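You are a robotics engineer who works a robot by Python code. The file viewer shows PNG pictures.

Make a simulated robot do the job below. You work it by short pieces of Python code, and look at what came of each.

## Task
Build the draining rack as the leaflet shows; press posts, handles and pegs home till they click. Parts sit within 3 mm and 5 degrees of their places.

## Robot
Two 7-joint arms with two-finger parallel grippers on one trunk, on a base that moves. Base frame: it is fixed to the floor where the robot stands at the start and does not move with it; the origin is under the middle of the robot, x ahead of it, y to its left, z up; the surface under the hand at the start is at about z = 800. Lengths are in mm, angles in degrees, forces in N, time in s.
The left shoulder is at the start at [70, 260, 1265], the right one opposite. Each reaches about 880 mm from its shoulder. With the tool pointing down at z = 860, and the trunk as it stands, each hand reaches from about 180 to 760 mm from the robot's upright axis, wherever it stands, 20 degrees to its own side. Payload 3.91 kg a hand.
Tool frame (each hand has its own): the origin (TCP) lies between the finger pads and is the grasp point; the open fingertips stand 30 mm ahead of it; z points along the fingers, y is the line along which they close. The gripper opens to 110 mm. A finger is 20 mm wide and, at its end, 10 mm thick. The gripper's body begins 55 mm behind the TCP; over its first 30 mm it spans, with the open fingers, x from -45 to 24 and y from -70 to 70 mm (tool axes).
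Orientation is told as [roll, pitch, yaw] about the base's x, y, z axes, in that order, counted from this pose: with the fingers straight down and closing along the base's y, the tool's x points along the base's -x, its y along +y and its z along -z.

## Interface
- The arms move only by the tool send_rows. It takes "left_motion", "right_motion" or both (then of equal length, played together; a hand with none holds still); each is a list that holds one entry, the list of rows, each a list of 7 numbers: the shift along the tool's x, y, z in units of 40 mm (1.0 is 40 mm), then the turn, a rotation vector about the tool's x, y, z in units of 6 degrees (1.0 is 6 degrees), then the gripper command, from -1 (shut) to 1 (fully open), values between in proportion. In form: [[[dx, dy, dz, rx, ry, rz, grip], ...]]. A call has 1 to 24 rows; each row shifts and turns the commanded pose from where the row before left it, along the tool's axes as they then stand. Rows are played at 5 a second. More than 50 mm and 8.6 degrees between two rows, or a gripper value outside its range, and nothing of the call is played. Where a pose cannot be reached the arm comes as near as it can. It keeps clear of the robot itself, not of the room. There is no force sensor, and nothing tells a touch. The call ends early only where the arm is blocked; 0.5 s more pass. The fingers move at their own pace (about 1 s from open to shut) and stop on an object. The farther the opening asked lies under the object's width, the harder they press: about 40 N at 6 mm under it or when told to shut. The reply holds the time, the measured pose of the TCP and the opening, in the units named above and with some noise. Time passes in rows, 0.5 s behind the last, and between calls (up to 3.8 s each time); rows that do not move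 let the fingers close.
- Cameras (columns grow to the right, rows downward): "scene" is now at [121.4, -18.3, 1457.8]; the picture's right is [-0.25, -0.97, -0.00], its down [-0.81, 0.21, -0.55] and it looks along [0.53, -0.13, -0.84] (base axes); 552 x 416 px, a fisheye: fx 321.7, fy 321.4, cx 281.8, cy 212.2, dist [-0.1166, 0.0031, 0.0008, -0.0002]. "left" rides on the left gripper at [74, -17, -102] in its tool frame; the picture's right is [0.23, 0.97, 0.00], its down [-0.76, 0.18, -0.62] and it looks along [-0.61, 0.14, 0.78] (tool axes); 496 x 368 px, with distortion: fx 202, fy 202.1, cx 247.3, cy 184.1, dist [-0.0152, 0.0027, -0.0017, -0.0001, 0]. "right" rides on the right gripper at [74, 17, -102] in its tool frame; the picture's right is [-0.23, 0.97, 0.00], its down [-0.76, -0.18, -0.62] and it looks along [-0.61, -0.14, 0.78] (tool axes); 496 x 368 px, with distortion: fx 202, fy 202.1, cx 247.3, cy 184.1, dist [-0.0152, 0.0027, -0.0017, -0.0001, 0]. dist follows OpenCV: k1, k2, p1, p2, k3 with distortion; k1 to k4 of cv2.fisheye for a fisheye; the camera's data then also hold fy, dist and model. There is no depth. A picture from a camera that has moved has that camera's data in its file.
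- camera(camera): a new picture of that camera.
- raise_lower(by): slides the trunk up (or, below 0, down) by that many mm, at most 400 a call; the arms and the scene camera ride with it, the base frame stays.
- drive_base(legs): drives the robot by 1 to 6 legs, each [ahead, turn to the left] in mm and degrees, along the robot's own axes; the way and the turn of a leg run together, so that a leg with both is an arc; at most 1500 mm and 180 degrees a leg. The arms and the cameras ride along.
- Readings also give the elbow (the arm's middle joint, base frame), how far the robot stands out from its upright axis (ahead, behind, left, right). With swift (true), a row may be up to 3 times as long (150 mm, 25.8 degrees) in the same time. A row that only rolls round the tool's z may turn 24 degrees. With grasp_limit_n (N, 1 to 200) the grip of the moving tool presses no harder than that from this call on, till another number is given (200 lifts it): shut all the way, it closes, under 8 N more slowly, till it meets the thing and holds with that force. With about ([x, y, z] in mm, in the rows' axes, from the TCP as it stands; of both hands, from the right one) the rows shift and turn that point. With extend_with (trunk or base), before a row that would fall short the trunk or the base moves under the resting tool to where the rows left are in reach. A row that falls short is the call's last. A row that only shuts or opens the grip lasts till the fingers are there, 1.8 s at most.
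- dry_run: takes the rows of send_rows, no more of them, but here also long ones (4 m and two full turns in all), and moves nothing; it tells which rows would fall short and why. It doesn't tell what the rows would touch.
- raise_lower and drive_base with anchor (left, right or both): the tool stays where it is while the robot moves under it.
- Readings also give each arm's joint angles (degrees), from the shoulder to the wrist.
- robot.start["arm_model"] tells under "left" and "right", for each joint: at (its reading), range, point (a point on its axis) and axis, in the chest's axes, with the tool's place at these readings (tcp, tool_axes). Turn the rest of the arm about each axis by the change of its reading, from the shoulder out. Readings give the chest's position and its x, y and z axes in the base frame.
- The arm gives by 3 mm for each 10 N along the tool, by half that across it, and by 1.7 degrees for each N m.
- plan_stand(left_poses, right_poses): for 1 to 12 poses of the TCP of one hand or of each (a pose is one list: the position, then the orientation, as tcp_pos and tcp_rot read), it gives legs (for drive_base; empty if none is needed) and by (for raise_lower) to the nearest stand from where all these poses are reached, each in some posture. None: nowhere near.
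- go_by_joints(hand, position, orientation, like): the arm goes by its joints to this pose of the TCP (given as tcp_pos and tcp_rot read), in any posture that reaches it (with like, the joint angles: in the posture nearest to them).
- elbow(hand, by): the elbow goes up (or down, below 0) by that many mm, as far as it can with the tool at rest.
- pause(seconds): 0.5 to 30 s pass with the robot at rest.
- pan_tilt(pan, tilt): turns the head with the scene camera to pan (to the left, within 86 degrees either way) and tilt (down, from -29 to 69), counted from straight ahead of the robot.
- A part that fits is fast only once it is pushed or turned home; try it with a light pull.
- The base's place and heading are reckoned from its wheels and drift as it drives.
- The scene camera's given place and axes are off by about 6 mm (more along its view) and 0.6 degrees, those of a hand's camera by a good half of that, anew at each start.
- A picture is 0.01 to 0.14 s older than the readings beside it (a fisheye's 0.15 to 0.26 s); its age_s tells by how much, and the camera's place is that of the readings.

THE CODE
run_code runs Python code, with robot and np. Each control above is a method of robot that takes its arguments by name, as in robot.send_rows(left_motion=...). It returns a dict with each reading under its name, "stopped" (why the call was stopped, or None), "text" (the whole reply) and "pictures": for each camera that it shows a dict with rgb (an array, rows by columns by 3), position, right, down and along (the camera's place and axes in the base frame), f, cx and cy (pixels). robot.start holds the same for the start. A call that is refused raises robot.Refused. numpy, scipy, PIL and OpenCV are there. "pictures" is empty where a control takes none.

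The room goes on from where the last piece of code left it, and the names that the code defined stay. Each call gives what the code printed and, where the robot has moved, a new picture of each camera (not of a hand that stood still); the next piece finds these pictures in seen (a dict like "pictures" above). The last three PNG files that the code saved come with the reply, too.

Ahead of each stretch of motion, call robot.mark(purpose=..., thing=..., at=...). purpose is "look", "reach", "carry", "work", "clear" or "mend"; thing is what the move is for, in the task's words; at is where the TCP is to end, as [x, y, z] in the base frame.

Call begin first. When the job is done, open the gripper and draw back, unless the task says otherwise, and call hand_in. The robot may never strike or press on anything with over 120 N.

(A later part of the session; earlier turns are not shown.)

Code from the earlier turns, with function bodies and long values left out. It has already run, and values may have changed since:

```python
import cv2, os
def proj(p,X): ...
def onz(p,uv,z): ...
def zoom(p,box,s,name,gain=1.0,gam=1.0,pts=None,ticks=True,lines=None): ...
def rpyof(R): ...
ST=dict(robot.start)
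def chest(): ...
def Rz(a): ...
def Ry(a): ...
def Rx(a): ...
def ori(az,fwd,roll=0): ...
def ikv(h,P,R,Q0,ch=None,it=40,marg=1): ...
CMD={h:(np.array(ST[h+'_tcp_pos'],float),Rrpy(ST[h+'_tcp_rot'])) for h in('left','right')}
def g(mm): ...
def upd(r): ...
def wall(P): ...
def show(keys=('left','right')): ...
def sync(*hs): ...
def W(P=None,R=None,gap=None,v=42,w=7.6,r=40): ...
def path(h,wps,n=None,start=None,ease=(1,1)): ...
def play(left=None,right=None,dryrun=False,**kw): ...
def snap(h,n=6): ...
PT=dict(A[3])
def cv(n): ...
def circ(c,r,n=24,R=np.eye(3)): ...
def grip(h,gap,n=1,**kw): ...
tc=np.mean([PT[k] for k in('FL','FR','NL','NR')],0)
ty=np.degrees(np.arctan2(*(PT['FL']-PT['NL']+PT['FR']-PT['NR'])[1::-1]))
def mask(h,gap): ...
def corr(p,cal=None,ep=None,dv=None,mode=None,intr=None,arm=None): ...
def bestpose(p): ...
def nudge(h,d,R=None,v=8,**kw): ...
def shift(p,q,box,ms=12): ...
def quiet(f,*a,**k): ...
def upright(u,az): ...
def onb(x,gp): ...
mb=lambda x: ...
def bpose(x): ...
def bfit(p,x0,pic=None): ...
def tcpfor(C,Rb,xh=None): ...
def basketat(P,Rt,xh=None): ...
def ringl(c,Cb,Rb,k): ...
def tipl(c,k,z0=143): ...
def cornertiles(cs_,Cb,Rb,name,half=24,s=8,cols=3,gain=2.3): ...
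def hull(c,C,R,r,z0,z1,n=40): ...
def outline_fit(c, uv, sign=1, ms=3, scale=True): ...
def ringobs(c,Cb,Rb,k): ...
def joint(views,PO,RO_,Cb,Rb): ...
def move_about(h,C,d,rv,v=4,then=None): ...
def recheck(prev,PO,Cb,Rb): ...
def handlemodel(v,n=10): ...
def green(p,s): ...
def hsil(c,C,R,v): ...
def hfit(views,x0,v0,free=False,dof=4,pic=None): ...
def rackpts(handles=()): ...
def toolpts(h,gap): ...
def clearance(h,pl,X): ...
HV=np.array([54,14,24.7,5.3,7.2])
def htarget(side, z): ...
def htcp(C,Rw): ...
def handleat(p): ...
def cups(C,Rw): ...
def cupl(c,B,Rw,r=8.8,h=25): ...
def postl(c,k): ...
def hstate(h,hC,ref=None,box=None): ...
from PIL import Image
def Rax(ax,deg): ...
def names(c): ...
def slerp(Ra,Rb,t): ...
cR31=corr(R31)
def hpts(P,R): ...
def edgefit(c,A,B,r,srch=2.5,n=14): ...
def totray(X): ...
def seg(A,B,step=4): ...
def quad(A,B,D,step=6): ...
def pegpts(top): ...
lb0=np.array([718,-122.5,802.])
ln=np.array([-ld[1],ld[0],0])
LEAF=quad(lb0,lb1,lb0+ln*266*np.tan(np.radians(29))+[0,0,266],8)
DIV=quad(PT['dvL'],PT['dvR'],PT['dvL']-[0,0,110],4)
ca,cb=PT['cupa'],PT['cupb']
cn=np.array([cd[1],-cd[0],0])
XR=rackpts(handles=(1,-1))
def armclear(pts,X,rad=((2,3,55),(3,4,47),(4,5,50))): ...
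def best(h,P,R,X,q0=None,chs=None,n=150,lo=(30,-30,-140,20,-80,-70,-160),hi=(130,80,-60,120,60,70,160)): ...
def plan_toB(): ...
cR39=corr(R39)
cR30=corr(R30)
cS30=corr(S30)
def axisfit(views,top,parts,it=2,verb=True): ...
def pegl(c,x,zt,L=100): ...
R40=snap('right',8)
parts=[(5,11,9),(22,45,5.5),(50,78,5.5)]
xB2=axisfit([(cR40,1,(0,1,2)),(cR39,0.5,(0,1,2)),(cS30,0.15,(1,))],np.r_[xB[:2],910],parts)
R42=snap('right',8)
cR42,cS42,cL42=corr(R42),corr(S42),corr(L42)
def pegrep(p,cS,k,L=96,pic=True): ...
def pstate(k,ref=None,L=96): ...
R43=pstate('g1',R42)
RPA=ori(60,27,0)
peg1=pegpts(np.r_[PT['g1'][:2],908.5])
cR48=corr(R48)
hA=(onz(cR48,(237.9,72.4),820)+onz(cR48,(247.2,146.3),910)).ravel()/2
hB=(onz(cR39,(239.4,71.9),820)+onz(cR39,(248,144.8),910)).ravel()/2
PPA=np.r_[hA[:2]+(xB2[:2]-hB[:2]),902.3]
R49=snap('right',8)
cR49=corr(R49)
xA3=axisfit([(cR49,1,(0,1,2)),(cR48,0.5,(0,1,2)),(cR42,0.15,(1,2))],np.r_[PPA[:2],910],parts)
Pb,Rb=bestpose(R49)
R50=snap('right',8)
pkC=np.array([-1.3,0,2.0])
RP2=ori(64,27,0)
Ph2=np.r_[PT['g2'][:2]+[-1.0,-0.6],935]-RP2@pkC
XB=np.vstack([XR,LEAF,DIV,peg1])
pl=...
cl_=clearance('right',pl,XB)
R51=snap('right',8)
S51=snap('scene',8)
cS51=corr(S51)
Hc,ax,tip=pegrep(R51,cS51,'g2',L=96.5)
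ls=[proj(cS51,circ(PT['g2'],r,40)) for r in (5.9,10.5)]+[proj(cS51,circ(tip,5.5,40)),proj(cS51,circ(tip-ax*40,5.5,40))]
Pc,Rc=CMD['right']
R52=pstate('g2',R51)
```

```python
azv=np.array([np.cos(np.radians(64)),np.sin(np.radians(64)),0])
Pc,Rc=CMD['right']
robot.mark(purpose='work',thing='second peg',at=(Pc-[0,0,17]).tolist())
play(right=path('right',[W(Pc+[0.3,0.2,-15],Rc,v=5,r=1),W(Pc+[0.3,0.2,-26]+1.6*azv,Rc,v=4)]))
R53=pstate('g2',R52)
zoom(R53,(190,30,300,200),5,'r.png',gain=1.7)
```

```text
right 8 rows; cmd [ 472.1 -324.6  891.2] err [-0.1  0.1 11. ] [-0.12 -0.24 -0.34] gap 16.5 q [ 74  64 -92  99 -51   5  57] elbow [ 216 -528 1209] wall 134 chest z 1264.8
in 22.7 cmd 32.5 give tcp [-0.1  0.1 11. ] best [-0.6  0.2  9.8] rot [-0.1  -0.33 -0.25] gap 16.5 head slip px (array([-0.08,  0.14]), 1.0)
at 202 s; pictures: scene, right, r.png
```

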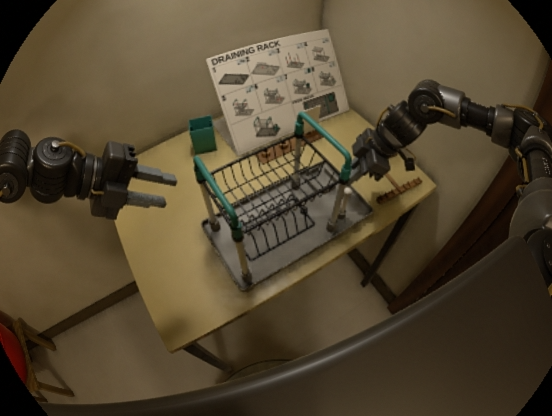

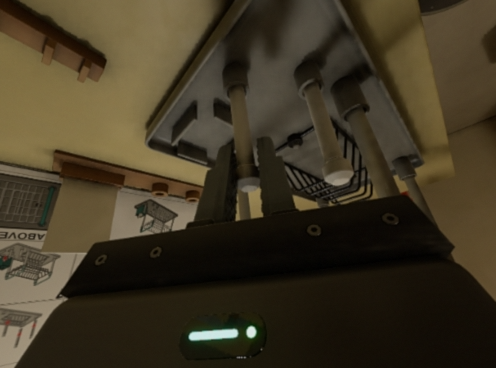

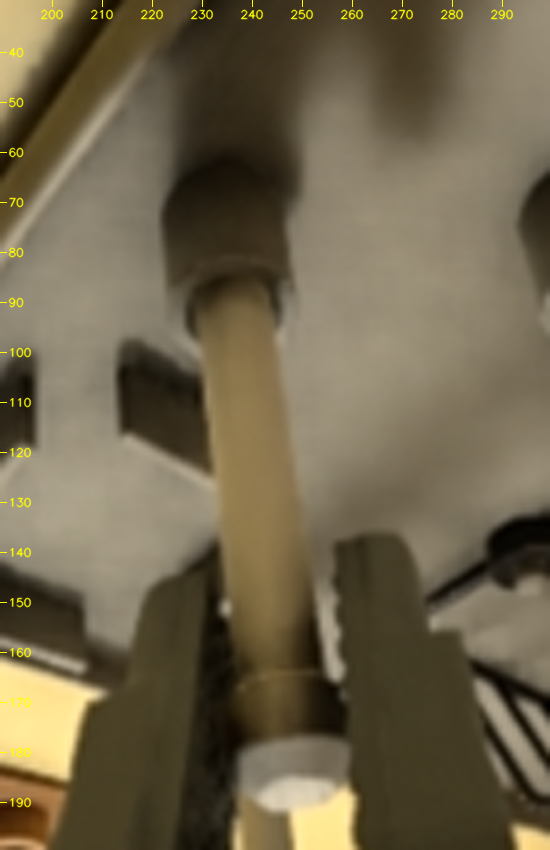

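```python
robot.mark(purpose='work',thing='second peg',at=(CMD['right'][0]+[0,0,15]).tolist())
nudge('right',np.array([0,0,15])-1.6*azv,v=5)
R54=pstate('g2',R53)
print('socket px vs pressed',shift(R53,R54,(220,60,252,100),ms=8),'guide px',shift(R53,R54,(168,98,205,140),ms=8),'peg1 head',shift(R53,R54,(318,160,358,195),ms=8),'stand on table',shift(R53,R54,(50,145,130,185),ms=8))
zoom(R54,(190,30,300,200),5,'r.png',gain=1.7)
```

```text
right 5 rows; cmd [ 471.4 -326.   906.2] err [-0.4 -0.1 -0.6] [-0.06  0.33 -0.16] gap 16.5 q [ 74  64 -92  99 -52   5  57] elbow [ 213 -530 1211] wall 133 chest z 1263.7
in 18.7 cmd 17.5 give tcp [-0.4 -0.1 -0.6] best [ 0.2  0.  -1.2] rot [-0.06  0.27 -0.13] gap 16.5 head slip px (array([-0.07, -0.09]), 1.0)
socket px vs pressed (array([0.33, 0.71]), 0.99) guide px (array([0.73, 0.9 ]), 0.99) peg1 head (array([ 0.21, -1.2 ]), 0.93) stand on table (array([0.34, 0.13]), 0.99)
at 203 s; pictures: scene, right, r.png
```

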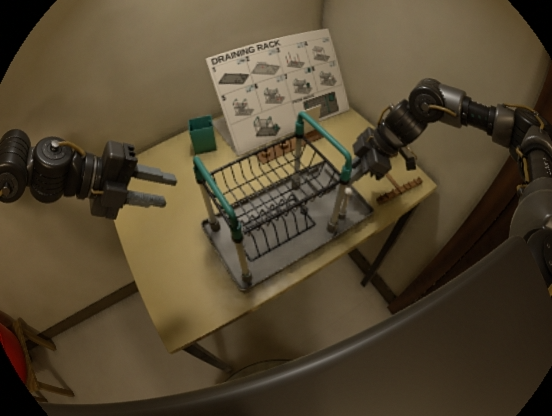

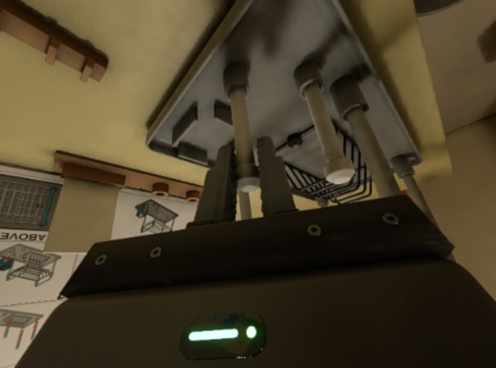

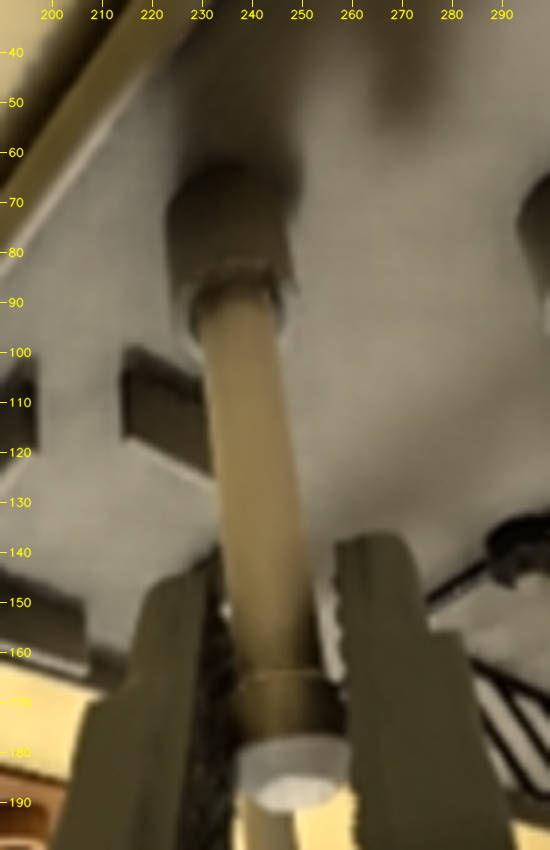

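```python
from scipy.optimize import least_squares
from scipy.spatial import ConvexHull
def boxc(x,d):
    """x: cx,cy,z0,rx,ry,yaw ; d: D(x),W(y),H"""
    R=Rz(x[5])@Ry(x[4])@Rx(x[3])
    return np.array([[sx*d[0]/2,sy*d[1]/2,z] for z in (0,d[2]) for sx,sy in ((-1,-1),(1,-1),(1,1),(-1,1))])@R.T+x[:3]
BE=[(0,1),(1,2),(2,3),(3,0),(4,5),(5,6),(6,7),(7,4),(0,4),(1,5),(2,6),(3,7)]
def boxl(c,x,d):
    V=boxc(x,d);return [proj(c,seg(V[a],V[b_],6)) for a,b_ in BE]
def siled(c,V):
    ctr=V.mean(0);F=[(0,1,2,3),(4,5,6,7),(0,1,5,4),(1,2,6,5),(2,3,7,6),(3,0,4,7)]
    fr=[np.dot(V[list(f_)].mean(0)-ctr,c['position']-V[list(f_)].mean(0))>0 for f_ in F]
    return [(a,b_) for a,b_ in BE if sum(fr[i] for i,f_ in enumerate(F) if a in f_ and b_ in f_)==1]
def gness(c):
    im=(c['rgbf'] if 'rgbf' in c else c['rgb']).astype(np.float32)
    return (im[...,1]-im[...,0])/(im[...,1]+im[...,0]+12)
def cupobs(c,x,d,srch=3,thr=0.12,excl=None):
    V=boxc(x,d);G_=gness(c);O=[];uc=proj(c,V.mean(0)[None])[0]
    im=(c['rgbf'] if 'rgbf' in c else c['rgb']).astype(np.float32)
    m=cv2.dilate(mask(c['name'],c.get('gap',110)),np.ones((5,5),np.uint8)) if c['name']!='scene' else None
    s=np.arange(-srch-2,srch+2.01,0.1)
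    for a,b_ in siled(c,V):
        for t_ in np.linspace(0.08,0.92,12):
            X=V[a]+t_*(V[b_]-V[a]);u0,u1=proj(c,np.array([X,X+0.02*(V[b_]-V[a])]))
            if not(srch+3<u0[0]<im.shape[1]-srch-3 and srch+3<u0[1]<im.shape[0]-srch-3): continue
            if m is not None and m[int(u0[1]),int(u0[0])]: continue
            if excl and excl(a,b_,u0): continue
            n_=np.array([(u1-u0)[1],-(u1-u0)[0]]);n_/=np.linalg.norm(n_)
            if n_@(u0-uc)<0:n_=-n_
            p_=(u0+s[:,None]*n_).astype(np.float32)
            gg=cv2.remap(G_,p_[None,:,0],p_[None,:,1],cv2.INTER_LINEAR)[0]
            I=cv2.remap(im,p_[None,:,0],p_[None,:,1],cv2.INTER_CUBIC)[0]
            if gg[:10].mean()-gg[-10:].mean()<thr: continue
            rr=I[:,0];lo,hi=rr[:10].mean(),rr[-10:].mean()
            if hi-lo<8: continue
            dd=np.gradient(cv2.GaussianBlur(rr[None],(0,0),4)[0]);i=np.argmax(dd*(np.abs(s)<=srch))
            O.append((a,b_,t_,u0+s[i]*n_,n_))
    return O
def cupfit(views,x0,d0,free=(0,1,2,5),dfree=(),srch=3,verb=True,excl=None):
    x=np.array(x0,float);d=np.array(d0,float)
    for it in range(4):
        OO=[cupobs(c,x,d,srch if it<2 else 2,excl=excl) for c in views]
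        def res(v):
            xx=x.copy();dd=d.copy();xx[list(free)]=v[:len(free)];dd[list(dfree)]=v[len(free):]
            V=boxc(xx,dd);r=[]
            for c,O in zip(views,OO):
                if not O: continue
                X=np.array([V[a]+t_*(V[b_]-V[a]) for a,b_,t_,_,_ in O]);uv=proj(c,X)
                r+=list(np.sum((uv-np.array([o[3] for o in O]))*np.array([o[4] for o in O]),1))
            return np.array(r)
        s_=least_squares(res,np.r_[x[list(free)],d[list(dfree)]],loss='soft_l1',f_scale=0.3)
        x[list(free)]=s_.x[:len(free)];d[list(dfree)]=s_.x[len(free):]
    if verb: print('cup',x.round(2),d.round(2),'n',[len(O) for O in OO],'med %.2f'%np.median(np.abs(s_.fun)))
    return x,d
cx0=np.r_[((ca+cb)/2+29.5*cn)[:2],802.5,0,0,np.degrees(np.arctan2(cn[1],cn[0]))];print(cx0)
cR42=corr(R42);cR43=corr(R43)
vs_=[cS30,cR30,cR42,cR31,cv('L4'),cv('L6')]
CX,CD=cupfit(vs_,cx0,[59,68,95],dfree=(0,1,2),srch=5)
ims=[]
for i,c in enumerate(vs_):
    uv=proj(c,boxc(CX,CD));m=uv.mean(0);h=int(np.ptp(uv,axis=0).max()/2+8)
    x0=int(np.clip(m[0]-h,0,c['rgb'].shape[1]-2*h));y0=int(np.clip(m[1]-h,0,c['rgb'].shape[0]-2*h))
    zoom(c,(x0,y0,x0+2*h,y0+2*h),8,'t.png',gain=1.6,lines=boxl(c,CX,CD),ticks=False);ims.append(np.array(Image.open('t.png').convert('RGB').resize((400,400))))
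Image.fromarray(np.vstack([np.hstack(ims[:3]),np.hstack(ims[3:])])).save('cup.png')
```

```text
[806.2  -44.91 802.5    0.     0.   -11.09]
cup [803.6  -46.11 800.01   0.     0.    -9.96] [55.14 65.16 93.59] n [70, 41, 47, 25, 70, 53] med 0.24
at 203 s; pictures: t.png, cup.png
```

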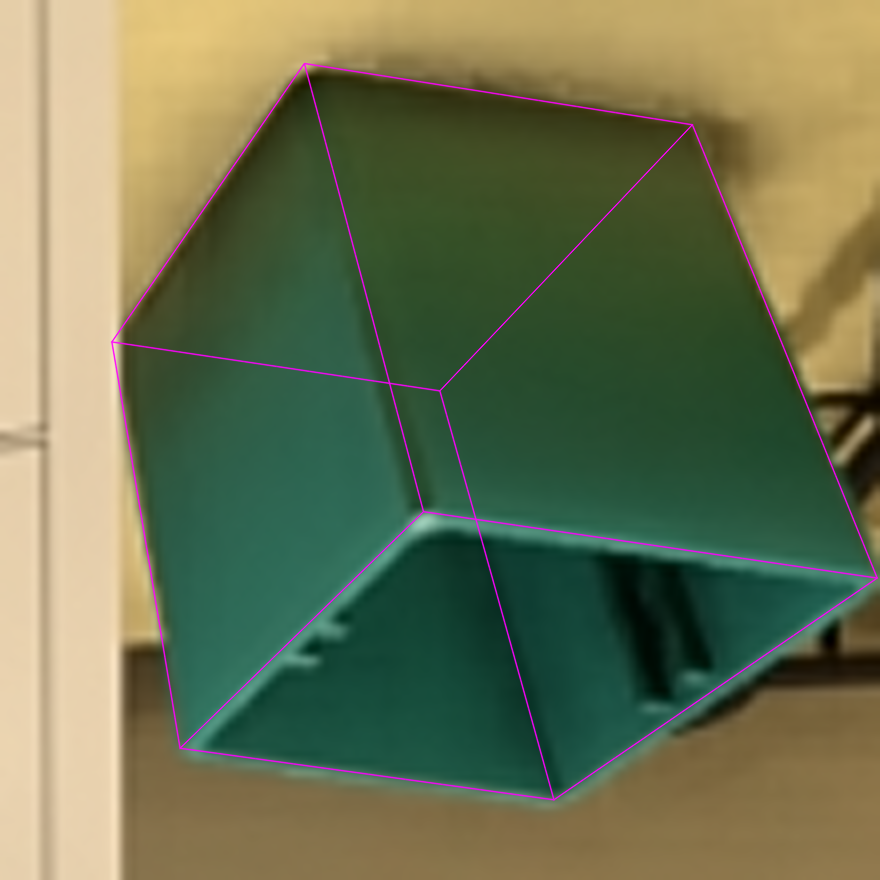

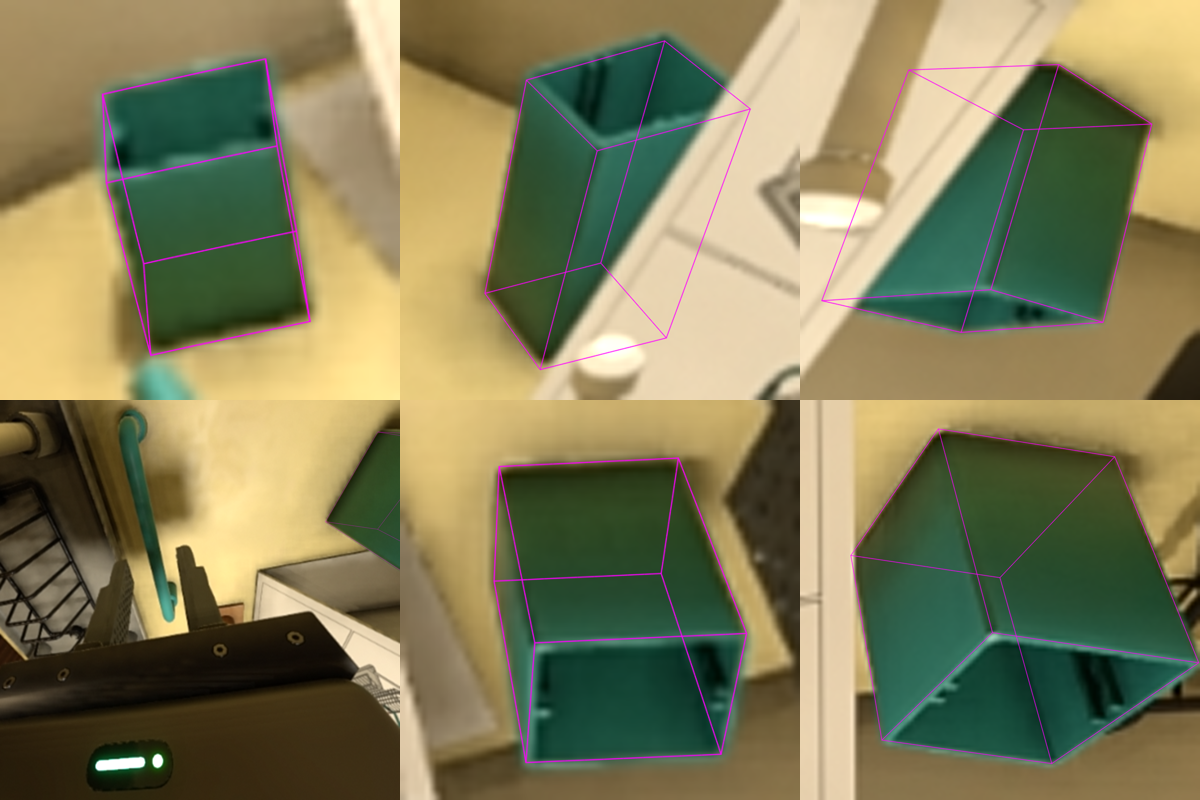

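```python
CD=np.array([56,66,93.]); CX=np.array([803.6,-46.1,801.8,0,0,-10.0])
def cuppts(x,d=CD):
    V=boxc(x,d);return np.vstack([quad(V[i],V[(i+1)%4],V[i+4],5) for i in range(4)])
peg2=pegpts(np.r_[PT['g2'][:2]+[-1.5,-1],908.5])
STAND=np.vstack([quad([663,-175,820],[698,-391,820],[711,-166,820],8),quad([600,-390,820],[612,-565,820],[625,-390,820],8),quad([490,-400,820],[500,-575,820],[515,-400,820],8)])
CT=np.r_[(tc+Rz(ty)@[51.6,-180,0])[:2]+[-1.2,-0.8],804.6,0,0,ty+90]; print(CT)
bx,by,bh=ST['robot x, y, heading']
def chturn(dh,dz=0):
    cp,cR=chest();o=np.array([bx,by,0]);return (o+Rz(dh)@(cp-o)+[0,0,dz],Rz(dh)@cR)
X0=np.vstack([XR,LEAF,DIV,peg1,peg2,STAND])
dm=(PT['dvL']+PT['dvR'])/2;dyaw=np.degrees(np.arctan2(*(PT['dvL']-PT['dvR'])[[1,0]]))-90;print(dm,dyaw)
for dh in (14,19,24):
  chs=chturn(dh);print('turn',dh)
  for tau in (30,40):
    for nm,P,az,gap,X in (('cup pick',np.r_[CX[:2],875],CX[5],84,X0),('cup place',np.r_[CT[:2],878],CT[5],78,X0)):
        R=ori(az,tau,0)
        print('  ',tau,nm,np.min(clearance('right',[(P+[0,0,d],R,g(gap)) for d in (0,15,30,45)]+[(P-R[:,2]*d,R,g(gap)) for d in (20,40,60)],X),0),best('right',P,R,X,chs=chs,hi=(130,80,-60,120,60,70,170)))
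  X1=np.vstack([XR,LEAF,peg1,peg2,STAND,cuppts(CT)])
  for tau in (45,60,75):
    for nm,P,az,gap,hs in (('div pick',dm+[0,0,3],dyaw,76,(0,20,40)),('div place',np.r_[CT[:2],922],CT[5],72,(0,40,80,105))):
        R=ori(az,tau,0);P=P-R[:,2]*[12,12,0]
        print('  ',tau,nm,np.min(clearance('right',[(P+[0,0,d],R,g(gap)) for d in hs],X1),0),best('right',P,R,X1,chs=chs),'| up',best('right',P+[0,0,hs[-1]],R,X1,chs=chs)[:4])
```

```text
[ 540.28 -289.9   804.6     0.      0.     98.94]
[ 711.31 -342.35  915.93] 8.584181258348679
turn 14
   30 cup pick [6 3] m28 [ 67  12 -56  30 -45 -45  95] elbow [ 460. -152. 1133.] wall 468 arm [63, 71, 93]
   30 cup place [ 8 15] m34 [  84   65 -113   83  -49   29   24] elbow [ 348. -462. 1231.] wall 179 arm [221, 132, 111]
   40 cup pick [7 6] m41 [ 65  18 -69  46 -38 -47 106] elbow [ 453. -190. 1116.] wall 432 arm [28, 36, 96]
   40 cup place [ 8 15] m37 [  78   66 -109   76  -47   41   19] elbow [ 345. -462. 1215.] wall 179 arm [214, 149, 112]
   45 div pick [69 28] m59 [ 62  68 -83  85 -25 -19  97] elbow [ 320. -476. 1189.] wall 169 arm [216, 130, 93] | up m55 
   45 div place [ 3 49] m35 [  84   68 -112   76  -49   48   19] elbow [ 338. -471. 1235.] wall 172 arm [230, 176, 146] | up m25 
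   60 div pick [72 15] m55 [ 33  68 -56  89  -5 -21  81] elbow [ 277. -485. 1135.] wall 167 arm [218, 109, 76] | up m51 
   60 div place [ 3 44] m38 [  76   65 -109   64  -46   67   14] elbow [ 346. -460. 1209.] wall 145 arm [210, 187, 139] | up m30 
   75 div pick [66 15] m59 [ 34  67 -71  85  25 -16  77] elbow [ 278. -480. 1122.] wall 172 arm [211, 58, 33] | up m53 
   75 div place [ 7 39] m30 [  65   64 -111   58    0   85   48] elbow [ 335. -460. 1174.] wall 124 arm [196, 147, 105] | up m33 
turn 19
   30 cup pick [6 3] m33 [  79   20 -103   42  -51  -18  139] elbow [ 496. -156. 1186.] wall 458 arm [101, 106, 93]
   30 cup place [ 8 15] m35 [  82   74 -111   86  -49   27   23] elbow [ 351. -464. 1233.] wall 176 arm [217, 134, 111]
   40 cup pick [7 6] m46 [ 57  26 -56  56 -38 -55 101] elbow [ 458. -209. 1089.] wall 412 arm [-6, 2, 91]
   40 cup place [ 8 15] m38 [  75   74 -107   80  -46   40   19] elbow [ 349. -464. 1220.] wall 176 arm [212, 150, 112]
   45 div pick [69 28] m55 [ 38  74 -55  89 -28 -20  93] elbow [ 315. -477. 1175.] wall 169 arm [208, 132, 93] | up m52 
   45 div place [ 3 49] m35 [  84   76 -112   80  -49   47   18] elbow [ 340. -473. 1239.] wall 169 arm [227, 177, 146] | up m21 
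   60 div pick [72 15] m52 [ 55  78 -94  92   9 -21  93] elbow [ 316. -483. 1198.] wall 163 arm [220, 114, 76] | up m48 
   60 div place [ 3 44] m40 [  73   73 -107   69  -43   66   15] elbow [ 349. -464. 1215.] wall 145 arm [209, 187, 139] | up m26 
   75 div pick [66 15] m56 [ 20  72 -59  88  28 -16  77] elbow [ 286. -479. 1133.] wall 172 arm [205, 58, 33] | up m51 
   75 div place [ 7 39] m31 [  60   72 -106   62   -1   84   45] elbow [ 342. -461. 1182.] wall 124 arm [194, 149, 105] | up m34 
turn 24
   30 cup pick [6 3] m30 [ 77  31 -96  53 -54 -25 140] elbow [ 513. -181. 1183.] wall 431 arm [87, 92, 93]
   30 cup place [ 8 15] m36 [  80   82 -111   89  -48   27   23] elbow [ 354. -463. 1238.] wall 177 arm [214, 134, 111]
   40 cup pick [7 6] m40 [ 57  34 -59  63 -44 -54 113] elbow [ 478. -221. 1099.] wall 397 arm [-3, 5, 103]
   40 cup place [ 8 15] m41 [  71   82 -106   83  -43   40   20] elbow [ 354. -463. 1228.] wall 177 arm [209, 150, 112]
   45 div pick [69 28] m52 [ 30  83 -55  92 -20 -18  98] elbow [ 330. -475. 1210.] wall 169 arm [212, 130, 93] | up m48 
   45 div place [ 3 49] m35 [  82   84 -111   82  -49   47   17] elbow [ 343. -471. 1243.] wall 171 arm [222, 177, 146] | up m12 
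   60 div pick [72 15] m50 [ 51  84 -96  94  15 -21  95] elbow [ 331. -475. 1217.] wall 168 arm [215, 114, 76] | up m45 
   60 div place [ 3 44] m44 [  67   81 -103   72  -40   66   16] elbow [ 353. -462. 1223.] wall 145 arm [206, 187, 139] | up m20 
   75 div pick [66 15] m49 [  8  77 -55  90  35 -17  81] elbow [ 309. -473. 1158.] wall 174 arm [196, 60, 33] | up m49 
   75 div place [ 7 39] m31 [ 46  78 -94  65   0  84  44] elbow [ 349. -459. 1188.] wall 124 arm [189, 150, 105] | up m33
at 203 s; pictures: none, as the robot has not moved
```

```python
le0=lb0.copy(); le1=lb0+ln*266*np.tan(np.radians(29))+[0,0,266]
def lineobs(c,A,B,t0,t1,srch=6,n=14):
    im=c['rgb'].astype(np.float32);O=[];s=np.arange(-srch,srch+.01,0.1)
    for t_ in np.linspace(t0,t1,n):
        X=A+t_*(B-A);u0,u1=proj(c,np.array([X,X+0.01*(B-A)]))
        n_=np.array([(u1-u0)[1],-(u1-u0)[0]]);n_/=np.linalg.norm(n_)
        p_=(u0+s[:,None]*n_).astype(np.float32)
        I=cv2.remap(im,p_[None,:,0],p_[None,:,1],cv2.INTER_CUBIC)[0]
        dd=np.linalg.norm(np.gradient(cv2.GaussianBlur(I[:,None],(0,0),4)[:,0],axis=0),axis=1);i=np.argmax(dd[5:-5])+5
        O.append(u0+s[i]*n_)
    return np.array(O)
ims=[]
for c,bx_ in ((cS30,(170,10,290,170)),(cR30,(330,0,450,160)),(cR42,(0,160,90,280)),(cR48,(200,80,290,200)),(cv('L4'),None),(cv('L6'),None)):
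    uv=proj(c,seg(le0,le1,10))
    if bx_ is None:
        m=proj(c,np.array([[790,-90,900.]]))[0];x0=int(np.clip(m[0]-80,0,496-160));y0=int(np.clip(m[1]-110,0,368-213));bx_=(x0,y0,x0+160,y0+213)
    zoom(c,bx_,4,'t.png',gain=1.4,pts=uv,ticks=False);ims.append(np.array(Image.open('t.png').convert('RGB').resize((420,560))))
Image.fromarray(np.vstack([np.hstack(ims[:3]),np.hstack(ims[3:])])).save('leaf.png')
```

```text
at 203 s; pictures: t.png, leaf.png
```

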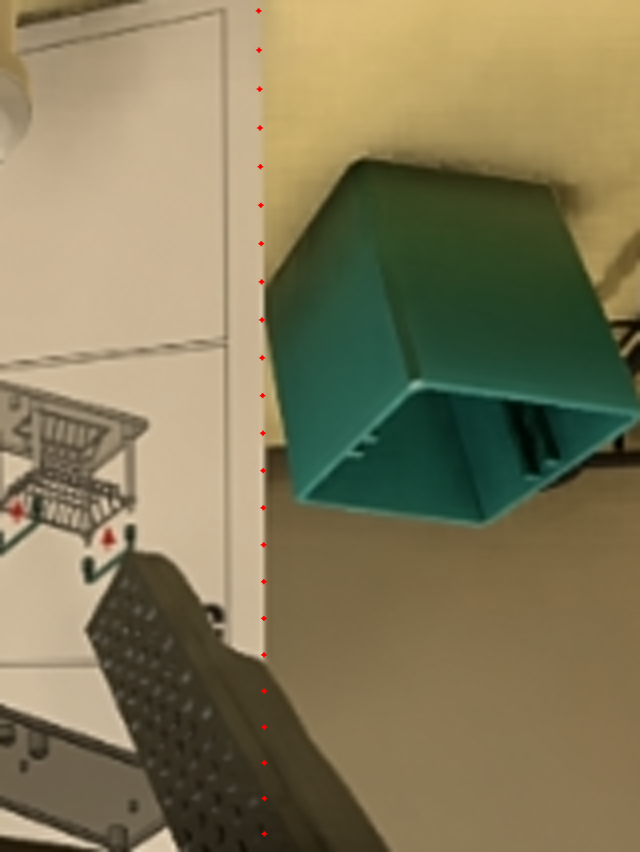

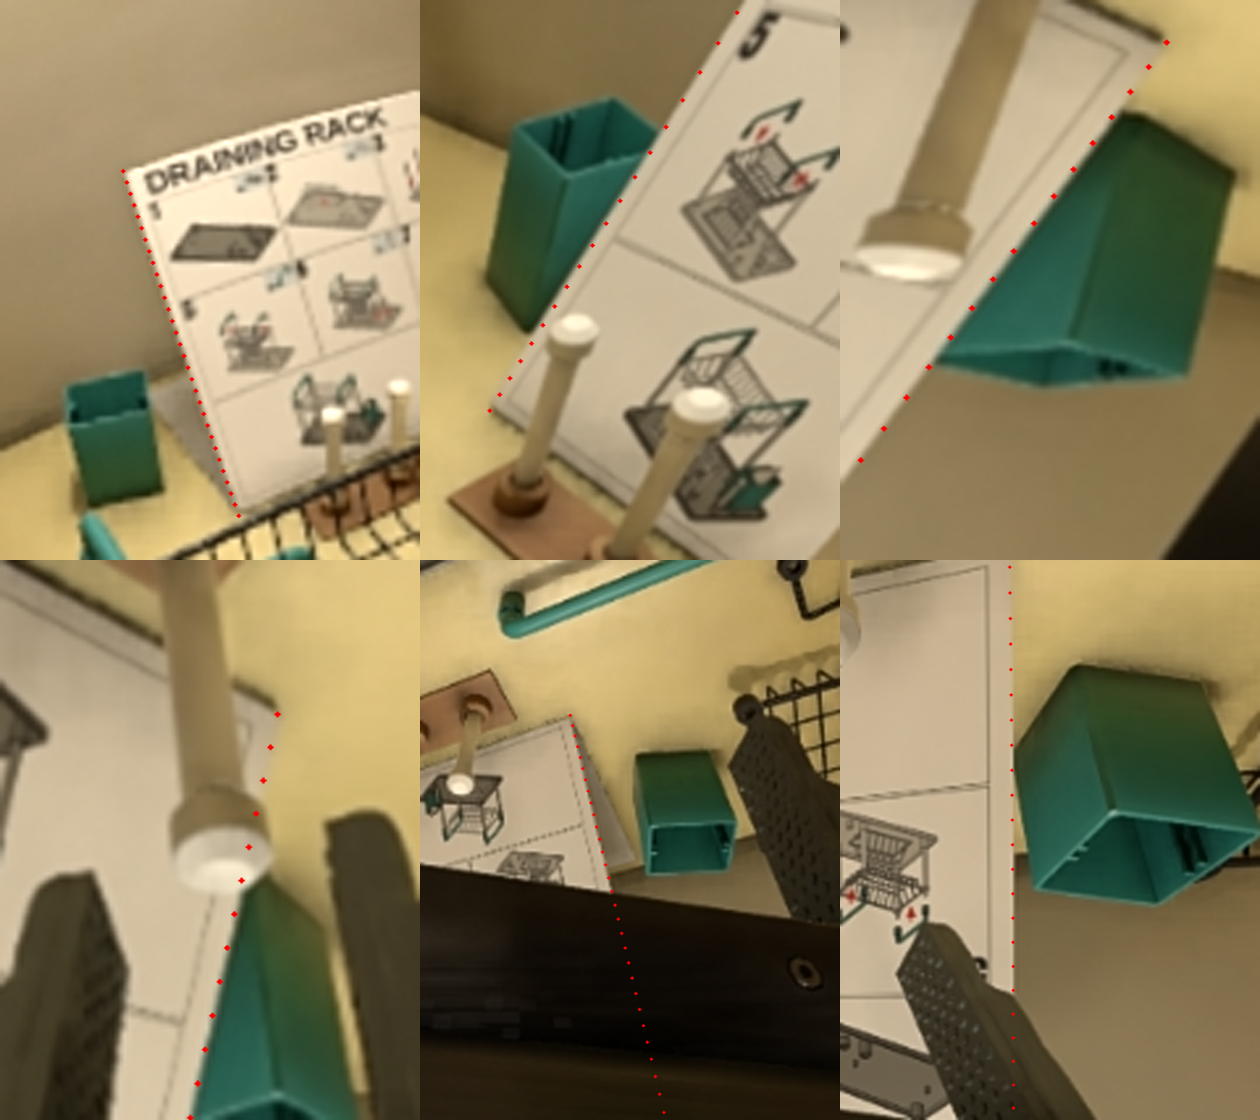

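```python
LEAF=np.vstack([LEAF,seg(le0,le1,2)])
X0=np.vstack([XR,LEAF,DIV,peg1,peg2,STAND])
TAU=42
def cupgrasp(x,h=75.2,back=8):
    R=ori(x[5],TAU,0);return x[:3]+Rz(x[5])@[-back,0,h],R
Pg_,Rg_=cupgrasp(CX)
print('approach',clearance('right',[(Pg_-Rg_[:,2]*d,Rg_,g(82)) for d in (70,50,30,15,0)],X0))
print('lift',clearance('right',[(Pg_+Rz(CX[5])@[-0.25*d,0,d],Rg_,g(66)) for d in (0,15,30,50,80)],X0))
Pp_,Rp_=cupgrasp(CT)
print('place',clearance('right',[(Pp_+[0,0,d],Rp_,g(66)) for d in (60,40,20,0)]+[(Pp_-Rp_[:,2]*d,Rp_,g(76)) for d in (0,20,40,60)],X0))
chs=chturn(14)
print(best('right',Pg_,Rg_,X0,chs=chs,hi=(130,80,-60,120,60,70,170)))
Pc,Rc=CMD['right'];Pn=Pc+[0,0,-4]
I0=np.array([590,-310,1080.]);RI0=ori(18,36,0)
def leave():
    Pc,Rc=CMD['right']
    st=(Pc,Rc,g(34))
    return [st]+path('right',[W(Pc-Rc[:,2]*75,Rc,34,v=30,r=25),W([505,-360,1040],slerp(Rc,RI0,0.45),55,r=50,w=8),W(I0,RI0,82,w=8)],start=st)
pl=leave()
q=np.array(ST['right_joint angles'],float)[None]
for p,c_2 in zip(pl,clearance('right',pl,X0)):
    q,e,pts=ikv('right',p[0],p[1],q,chest())
    print(p[0].round(), np.round(rpyof(p[1])),c_2,q.round(),e.round(1),armclear(pts[0],X0),round(min(wall(a) for a in pts[0,2:])))
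o=np.array([bx,by,0])
sw=[(o+Rz(a)@(I0-o),Rz(a)@RI0,g(82)) for a in range(0,17,2)]
print('sweep',clearance('right',sw,X0),[armclear((pts[0]-o)@Rz(a).T+o,X0) for a in (0,5,10,15)])
print(ST['stands out'])
```

```text
approach [(22, 50), (19, 50), (14, 42), (14, 29), (14, 15)]
lift [(21, 15), (20, 25), (19, 35), (17, 48), (20, 69)]
place [(25, 65), (16, 48), (14, 34), (14, 20), (9, 20), (9, 39), (9, 58), (15, 78)]
m43 [ 64  20 -71  51 -38 -49 110] elbow [ 451. -202. 1114.] wall 420 arm [19, 27, 86]
[ 471. -326.  906.] [  0. -27.  64.] (8, 45) [[ 74.  64. -92. 100. -52.   5.  57.]] [0.] [308, 164, 114] 132
[ 469. -331.  916.] [  0. -27.  64.] (8, 49) [[ 75.  65. -92. 100. -53.   6.  57.]] [0.] [313, 172, 120] 130
[ 464. -340.  937.] [  0. -27.  64.] (8, 57) [[ 78.  67. -91. 102. -56.   7.  58.]] [0.] [322, 190, 135] 126
[ 460. -352.  964.] [ -0. -27.  63.] (32, 67) [[ 81.  70. -90. 103. -59.   9.  59.]] [0.] [332, 213, 155] 121
[ 472. -358.  995.] [ -1. -28.  58.] (57, 74) [[ 83.  71. -88. 104. -61.   9.  65.]] [0.] [338, 233, 172] 120
[ 490. -358. 1019.] [ -1. -30.  50.] (78, 82) [[ 85.  70. -86. 105. -61.   6.  73.]] [0.] [338, 244, 180] 120
[ 511. -353. 1038.] [ -1. -31.  43.] (80, 89) [[ 87.  69. -85. 105. -61.   3.  82.]] [0.] [335, 248, 182] 122
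[ 534. -342. 1053.] [ -1. -33.  35.] (67, 90) [[ 88.  66. -84. 105. -62.  -1.  91.]] [0.] [327, 246, 179] 127
[ 560. -328. 1066.] [ -1. -34.  27.] (54, 81) [[ 89.  62. -83. 104. -62.  -7. 100.]] [0.] [316, 240, 172] 135
[ 580. -316. 1075.] [ -0. -35.  21.] (46, 76) [[ 90.  59. -83. 103. -63. -11. 108.]] [0.] [306, 237, 168] 144
[ 590. -310. 1080.] [  0. -36.  18.] (45, 75) [[ 90.  57. -83. 102. -64. -13. 111.]] [0.] [300, 236, 166] 150
sweep [(45, 75), (40, 67), (46, 62), (59, 64), (74, 57), (90, 54), (107, 54), (122, 55), (128, 62)] [[300, 236, 166], [266, 221, 149], [235, 210, 138], [207, 201, 140]]
[561.0, 284.0, 529.0, 657.0]
at 203 s; pictures: none, as the robot has not moved
```

```python
robot.mark(purpose='clear',thing='second peg',at=I0.tolist())
nudge('right',[0,0,-4],v=5)
pl=leave()
play(right=pl)
S55=snap('scene',6); R55=snap('right',6); L55=snap('left',4)
o=np.array([bx,by,0])
robot.mark(purpose='reach',thing='cup',at=(o+Rz(14)@(I0-o)).tolist())
r_=upd(robot.drive_base(legs=[[0,14]]))
print(ST['stopped'], ST['text'][:300])
sync('left','right')
show()
S56=snap('scene',8); R56=snap('right',8); L56=snap('left',6)
zoom(S56,(0,0,552,416),2,'s.png',gain=1.3)
zoom(R56,(0,0,496,368),2,'r.png',gain=1.3)
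```

```text
right 3 rows; cmd [ 471.4 -326.   902.2] err [1.  0.5 0.1] [-0.01  0.2  -0.21] gap 16.5 q [ 74  64 -92  99 -52   5  57] elbow [ 215 -527 1208] wall 135 chest z 1263.8
right 11 rows; cmd [ 590. -310. 1080.] err [-0.5  0.8  1.3] [ 0.02  0.22 -0.04] gap 81.6 q [ 91  57 -83 102 -64 -13 111] elbow [ 261 -503 1270] wall 152 chest z 1264.4
None time_s: 0.0
left_tcp_pos: [590.7, 109.5, 1087.0]
left_tcp_rot: [0.0, -0.1, 0.0]
left_finger_gap: 110.0
left_joint angles: [106.3, 9.3, -103.7, 74.8, -83.6, 18.4, 154.6]
left_elbow: [435.1, 293.5, 1366.5]
right_tcp_pos: [443.8, -454.3, 1058.0]
right_tcp_rot: [-0.1, -0.1, 0.0]
right_finger_gap: 110.1

t 209.1 stopped None base [-17.4, 63.4, 12.2] chest [-18.8, 67.8, 1265.3]
  left [430.0, 204.2, 1079.9] [47.4, -6.3, -159.1] gap 34.3 q [97.4, 36.1, -102.7, 119.2, -32.0, 4.3, 6.5] elbow [266.5, 598.7, 1300.3] wall 1239
  right [664.7, -145.8, 1081.1] [0.0, -35.9, 32.5] gap 81.6 q [90.6, 56.9, -83.3, 101.7, -63.9, -12.6, 111.2] elbow [392.5, -417.3, 1270.7] wall 216
at 209 s; pictures: scene, right, left, s.png, r.png
```

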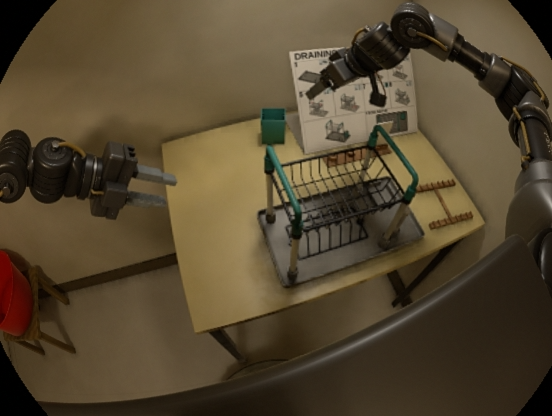

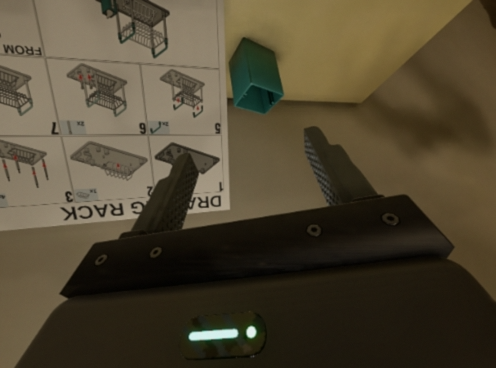

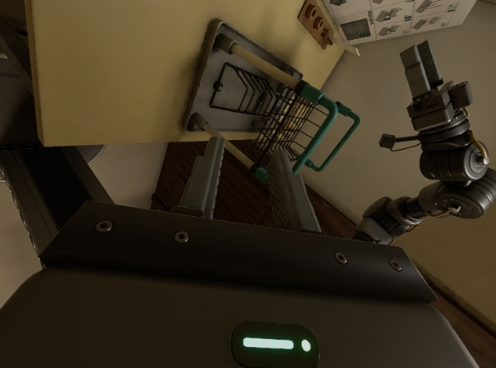

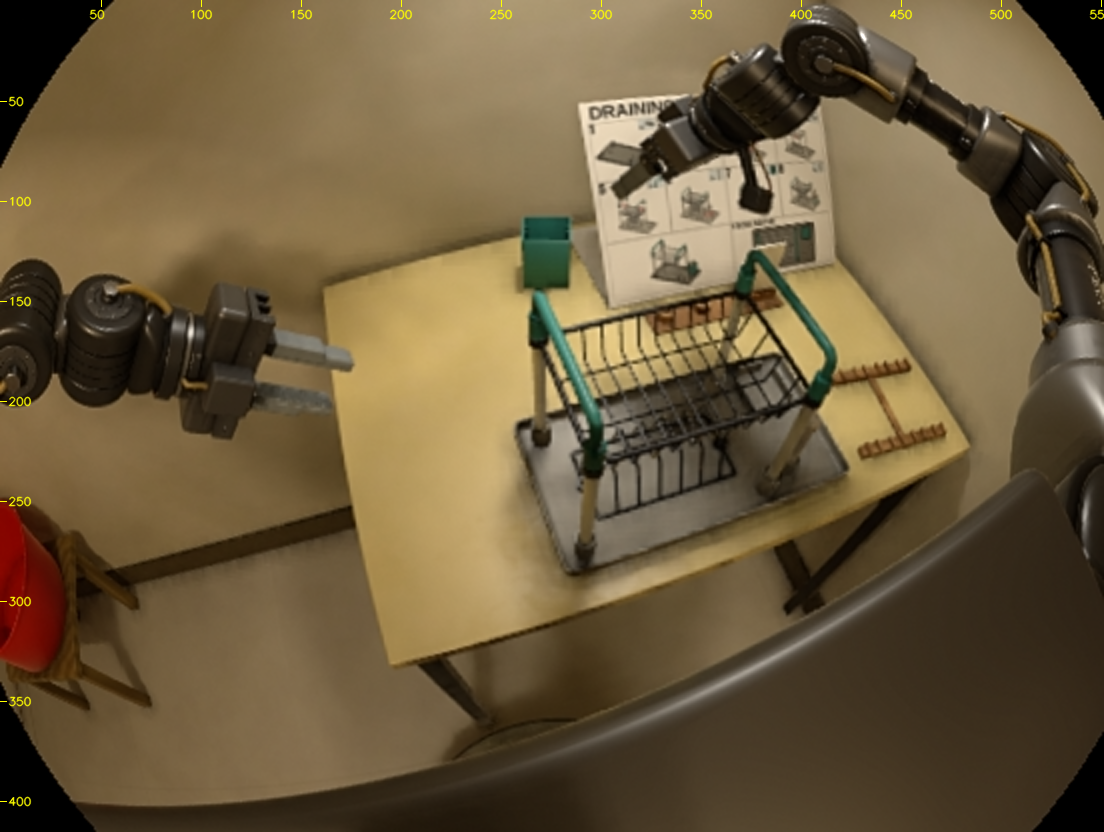

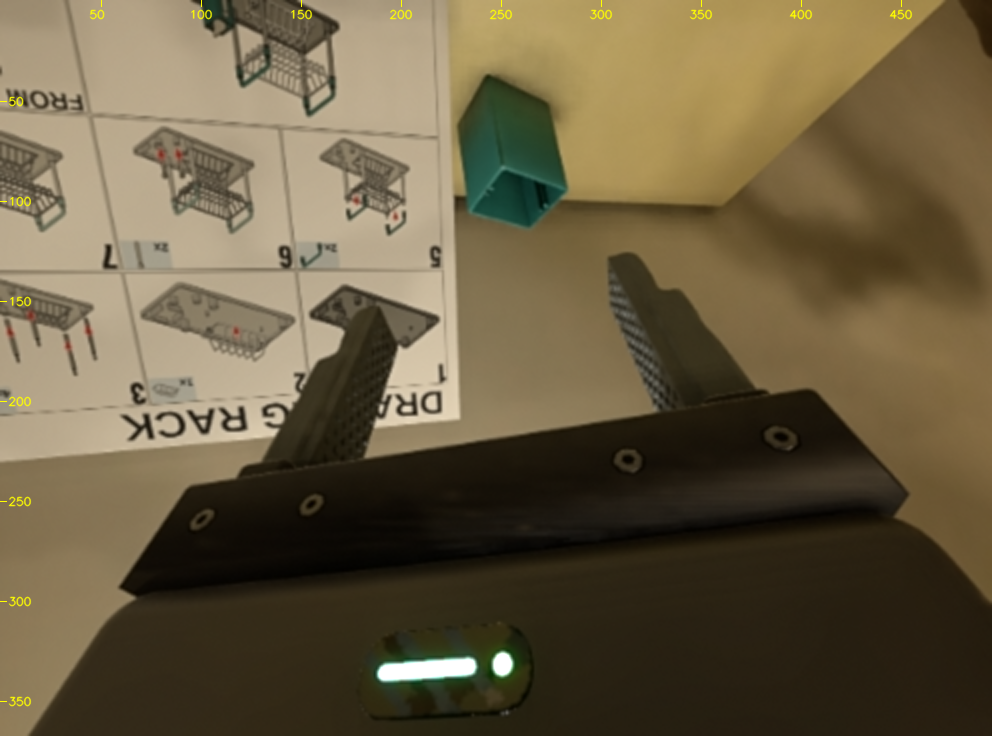

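```python
cS55,cS56,cR56,cL56,cL55=corr(S55),corr(S56),corr(R56),corr(L56),corr(L55)
def allfit(cS,cL=None):
    out=[]
    out.append(cupfit([cS],CX,CD,free=(0,1),srch=4)[0][:2])
    for side in (1,-1):
        C_,R_2=htarget(side,997.8)
        x_,_=quiet(hfit,[cS],np.r_[C_,0,0,ty-90],HV,dof=4)
        # project to known height along the view ray
        d=x_[:3]+[0,0,40]-cS['position'];t_=(1037.8-cS['position'][2])/d[2];out.append((cS['position']+t_*d)[:2]); print(side,x_.round(1),out[-1])
    return np.array(out)
A55=allfit(cS55);A56=allfit(cS56)
print(A56-A55)
def rigid(A_,B_):
    a,b_=A_-A_.mean(0),B_-B_.mean(0);th=np.degrees(np.arctan2((a[:,0]*b_[:,1]-a[:,1]*b_[:,0]).sum(),(a*b_).sum()))
    return th,B_.mean(0)-Rz(th)[:2,:2]@A_.mean(0)
th,tt=rigid(A55,A56);print(th,tt,(A55@Rz(th)[:2,:2].T+tt-A56).round(1))
print('cup by hand camera',cupfit([cR56],CX,CD,free=(0,1,5),srch=6)[0], 'both',cupfit([cR56,cS56],CX,CD,free=(0,1,2,5),srch=6)[0])
```

```text
cup [802.83 -46.57 801.8    0.     0.   -10.  ] [56. 66. 93.] n [69] med 0.29
1 [440.   -7.3 997.1   0.    0.  -81. ] [439.47  -7.22]
-1 [ 475.7 -232.1 1000.2    0.     0.   -81.1] [ 477.84 -233.58]
cup [803.51 -42.47 801.8    0.     0.   -10.  ] [56. 66. 93.] n [68] med 0.40
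1 [443.6  -5.7 995.7   0.    0.  -80.6] [441.87  -5.4 ]
-1 [ 479.9 -232.   996.9    0.     0.   -80.7] [ 479.08 -231.4 ]
[[0.68 4.11]
 [2.4  1.82]
 [1.23 2.17]]
0.21847272410005578 [1.08 0.51] [[ 0.6 -0.5]
 [-1.3  0.4]
 [ 0.7  0.2]]
cup [801.69 -43.4  801.8    0.     0.    -9.66] [56. 66. 93.] n [62] med 0.32
cup [803.78 -41.97 799.6    0.     0.    -9.1 ] [56. 66. 93.] n [64, 68] med 0.29
cup by hand camera [801.69 -43.4  801.8    0.     0.    -9.66] both [803.78 -41.97 799.6    0.     0.    -9.1 ]
at 209 s; pictures: none, as the robot has not moved
```

```python
def xf(X): 
    X=np.array(X,float);return X@Rz(th).T+np.r_[tt,0]
LEAF,DIV,STAND,peg1,peg2=[xf(a) for a in (LEAF,DIV,STAND,peg1,peg2)]
le0,le1=xf(le0),xf(le1)
for k in list(PT): PT[k]=xf(PT[k])
tc=xf(tc)+[-1.2,-0.8,0]; ty=ty+th
XR=rackpts(handles=(1,-1))
print('check FR',PT['FR'],XR[np.argmin(np.linalg.norm(XR-PT['FR']-[0,0,178],axis=1))])
CX=np.array([803.6,-42.6,801.5,0,0,-9.6])
CT=np.r_[(tc+Rz(ty)@[51.6,-180,0])[:2],804.6,0,0,ty+90]
X0=np.vstack([XR,LEAF,DIV,peg1,peg2,STAND])
Pg_,Rg_=cupgrasp(CX)
Pc,Rc=CMD['right']
pl=path('right',[W(Pg_-Rg_[:,2]*125+[0,0,25],slerp(Rc,Rg_,0.85),r=45,w=7),W(Pg_-Rg_[:,2]*68,Rg_,v=25,w=7)])
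def sim(pl,X):
    q=np.array(ST['right_joint angles'],float)[None]
    for p,c_2 in zip(pl,clearance('right',pl,X)):
        q,e,pts=ikv('right',p[0],p[1],q,chest())
        print(p[0].round(), np.round(rpyof(p[1])),c_2,q.round(),e.round(1),'elbow',pts[0,3].round(),armclear(pts[0],X),round(min(wall(a) for a in pts[0,2:])))
sim(pl+[(Pg_-Rg_[:,2]*30,Rg_,g(82)),(Pg_,Rg_,g(82))],X0)
play(right=pl,dryrun=True)
```

```text
check FR [ 556.41 -218.63  839.58] [ 556.41 -218.63 1017.58]
[ 668. -137. 1075.] [ -0. -36.  30.] (125, 53) [[ 90.  56. -84. 102. -64. -15. 114.]] [0.] elbow [ 401. -409. 1268.] [207, 196, 134] 224
[ 675. -120. 1062.] [ -0. -37.  25.] (122, 59) [[ 89.  52. -85. 102. -64. -21. 121.]] [0.] elbow [ 414. -391. 1262.] [194, 182, 127] 239
[ 684.  -99. 1047.] [ -1. -38.  19.] (108, 78) [[ 87.  48. -86. 100. -64. -28. 129.]] [0.] elbow [ 431. -365. 1255.] [177, 167, 125] 262
[ 693.  -78. 1031.] [ -1. -39.  12.] (95, 64) [[ 86.  42. -87.  97. -66. -34. 137.]] [0.] elbow [ 447. -334. 1247.] [160, 153, 131] 290
[ 701.  -57. 1016.] [ -1. -40.   6.] (82, 55) [[ 85.  37. -88.  93. -68. -39. 145.]] [0.] elbow [ 461. -300. 1239.] [144, 142, 103] 322
[713. -38. 995.] [ -0. -41.  -0.] (69, 44) [[ 83.  31. -89.  87. -68. -43. 150.]] [0.] elbow [ 471. -264. 1227.] [126, 129, 78] 355
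[726. -30. 972.] [ -0. -41.  -5.] (53, 54) [[ 81.  27. -90.  80. -66. -45. 151.]] [0.] elbow [ 474. -241. 1213.] [110, 115, 64] 378
[737. -31. 951.] [ -0. -42.  -7.] (37, 58) [[ 80.  26. -91.  75. -62. -45. 149.]] [0.] elbow [ 474. -232. 1202.] [99, 103, 61] 387
[746. -33. 935.] [ -0. -42.  -9.] (26, 52) [[ 79.  25. -92.  71. -58. -45. 147.]] [0.] elbow [ 474. -224. 1193.] [90, 95, 62] 395
[751. -34. 927.] [  0. -42. -10.] (21, 50) [[ 78.  24. -93.  69. -57. -45. 146.]] [0.] elbow [ 473. -220. 1189.] [86, 91, 63] 399
[776. -38. 899.] [  0. -42. -10.] (13, 43) [[ 76.  21. -96.  59. -48. -41. 139.]] [0.] elbow [ 472. -203. 1175.] [75, 79, 84] 415
[796. -41. 877.] [  0. -42. -10.] (14, 16) [[ 74.  18. -97.  50. -42. -36. 133.]] [0.] elbow [ 470. -183. 1162.] [69, 74, 96] 436
10 rows: every row is in reach
at 209 s; pictures: scene
```

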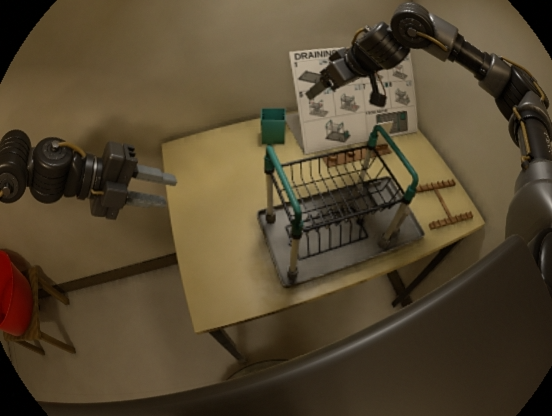

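```python
robot.mark(purpose='reach',thing='cup',at=Pg_.tolist())
play(right=pl)
R57=snap('right',8); S57=snap('scene',6); cR57=corr(R57); cS57=corr(S57)
x1,_=cupfit([cR57],CX,CD,free=(0,1,2,5),srch=5)
x2,d2=cupfit([cR57,cR56],CX,CD,free=(0,1,2,5),dfree=(0,1,2),srch=5)
zoom(R57,(130,10,370,240),4,'r.png',gain=1.6,lines=boxl(cR57,x2,d2),pts=proj(cR57,seg(le0,le1,10)))
q=np.array(ST['right_joint angles'],float)[None]
sim([(Pg_-Rg_[:,2]*30,Rg_,g(82)),(Pg_,Rg_,g(82))],X0)
```

```text
right 10 rows; cmd [750.8 -33.7 927.2] err [ 1.  -0.2 -1.7] [ 0.11  0.18 -0.23] gap 81.6 q [ 77  24 -92  69 -57 -46 145] elbow [ 474 -222 1186] wall 396 chest z 1266.3
cup [804.3  -41.81 799.33   0.     0.    -9.78] [56. 66. 93.] n [71] med 0.22
cup [803.67 -41.94 799.8    0.     0.    -9.89] [56.   65.12 92.78] n [71, 66] med 0.18
[776. -38. 899.] [  0. -42. -10.] (13, 43) [[ 75.  21. -94.  59. -48. -41. 137.]] [0.] elbow [ 471. -204. 1173.] [73, 77, 84] 415
[796. -41. 877.] [  0. -42. -10.] (14, 16) [[ 74.  18. -96.  49. -42. -36. 132.]] [0.] elbow [ 469. -183. 1161.] [68, 73, 95] 436
at 212 s; pictures: scene, right, r.png
```

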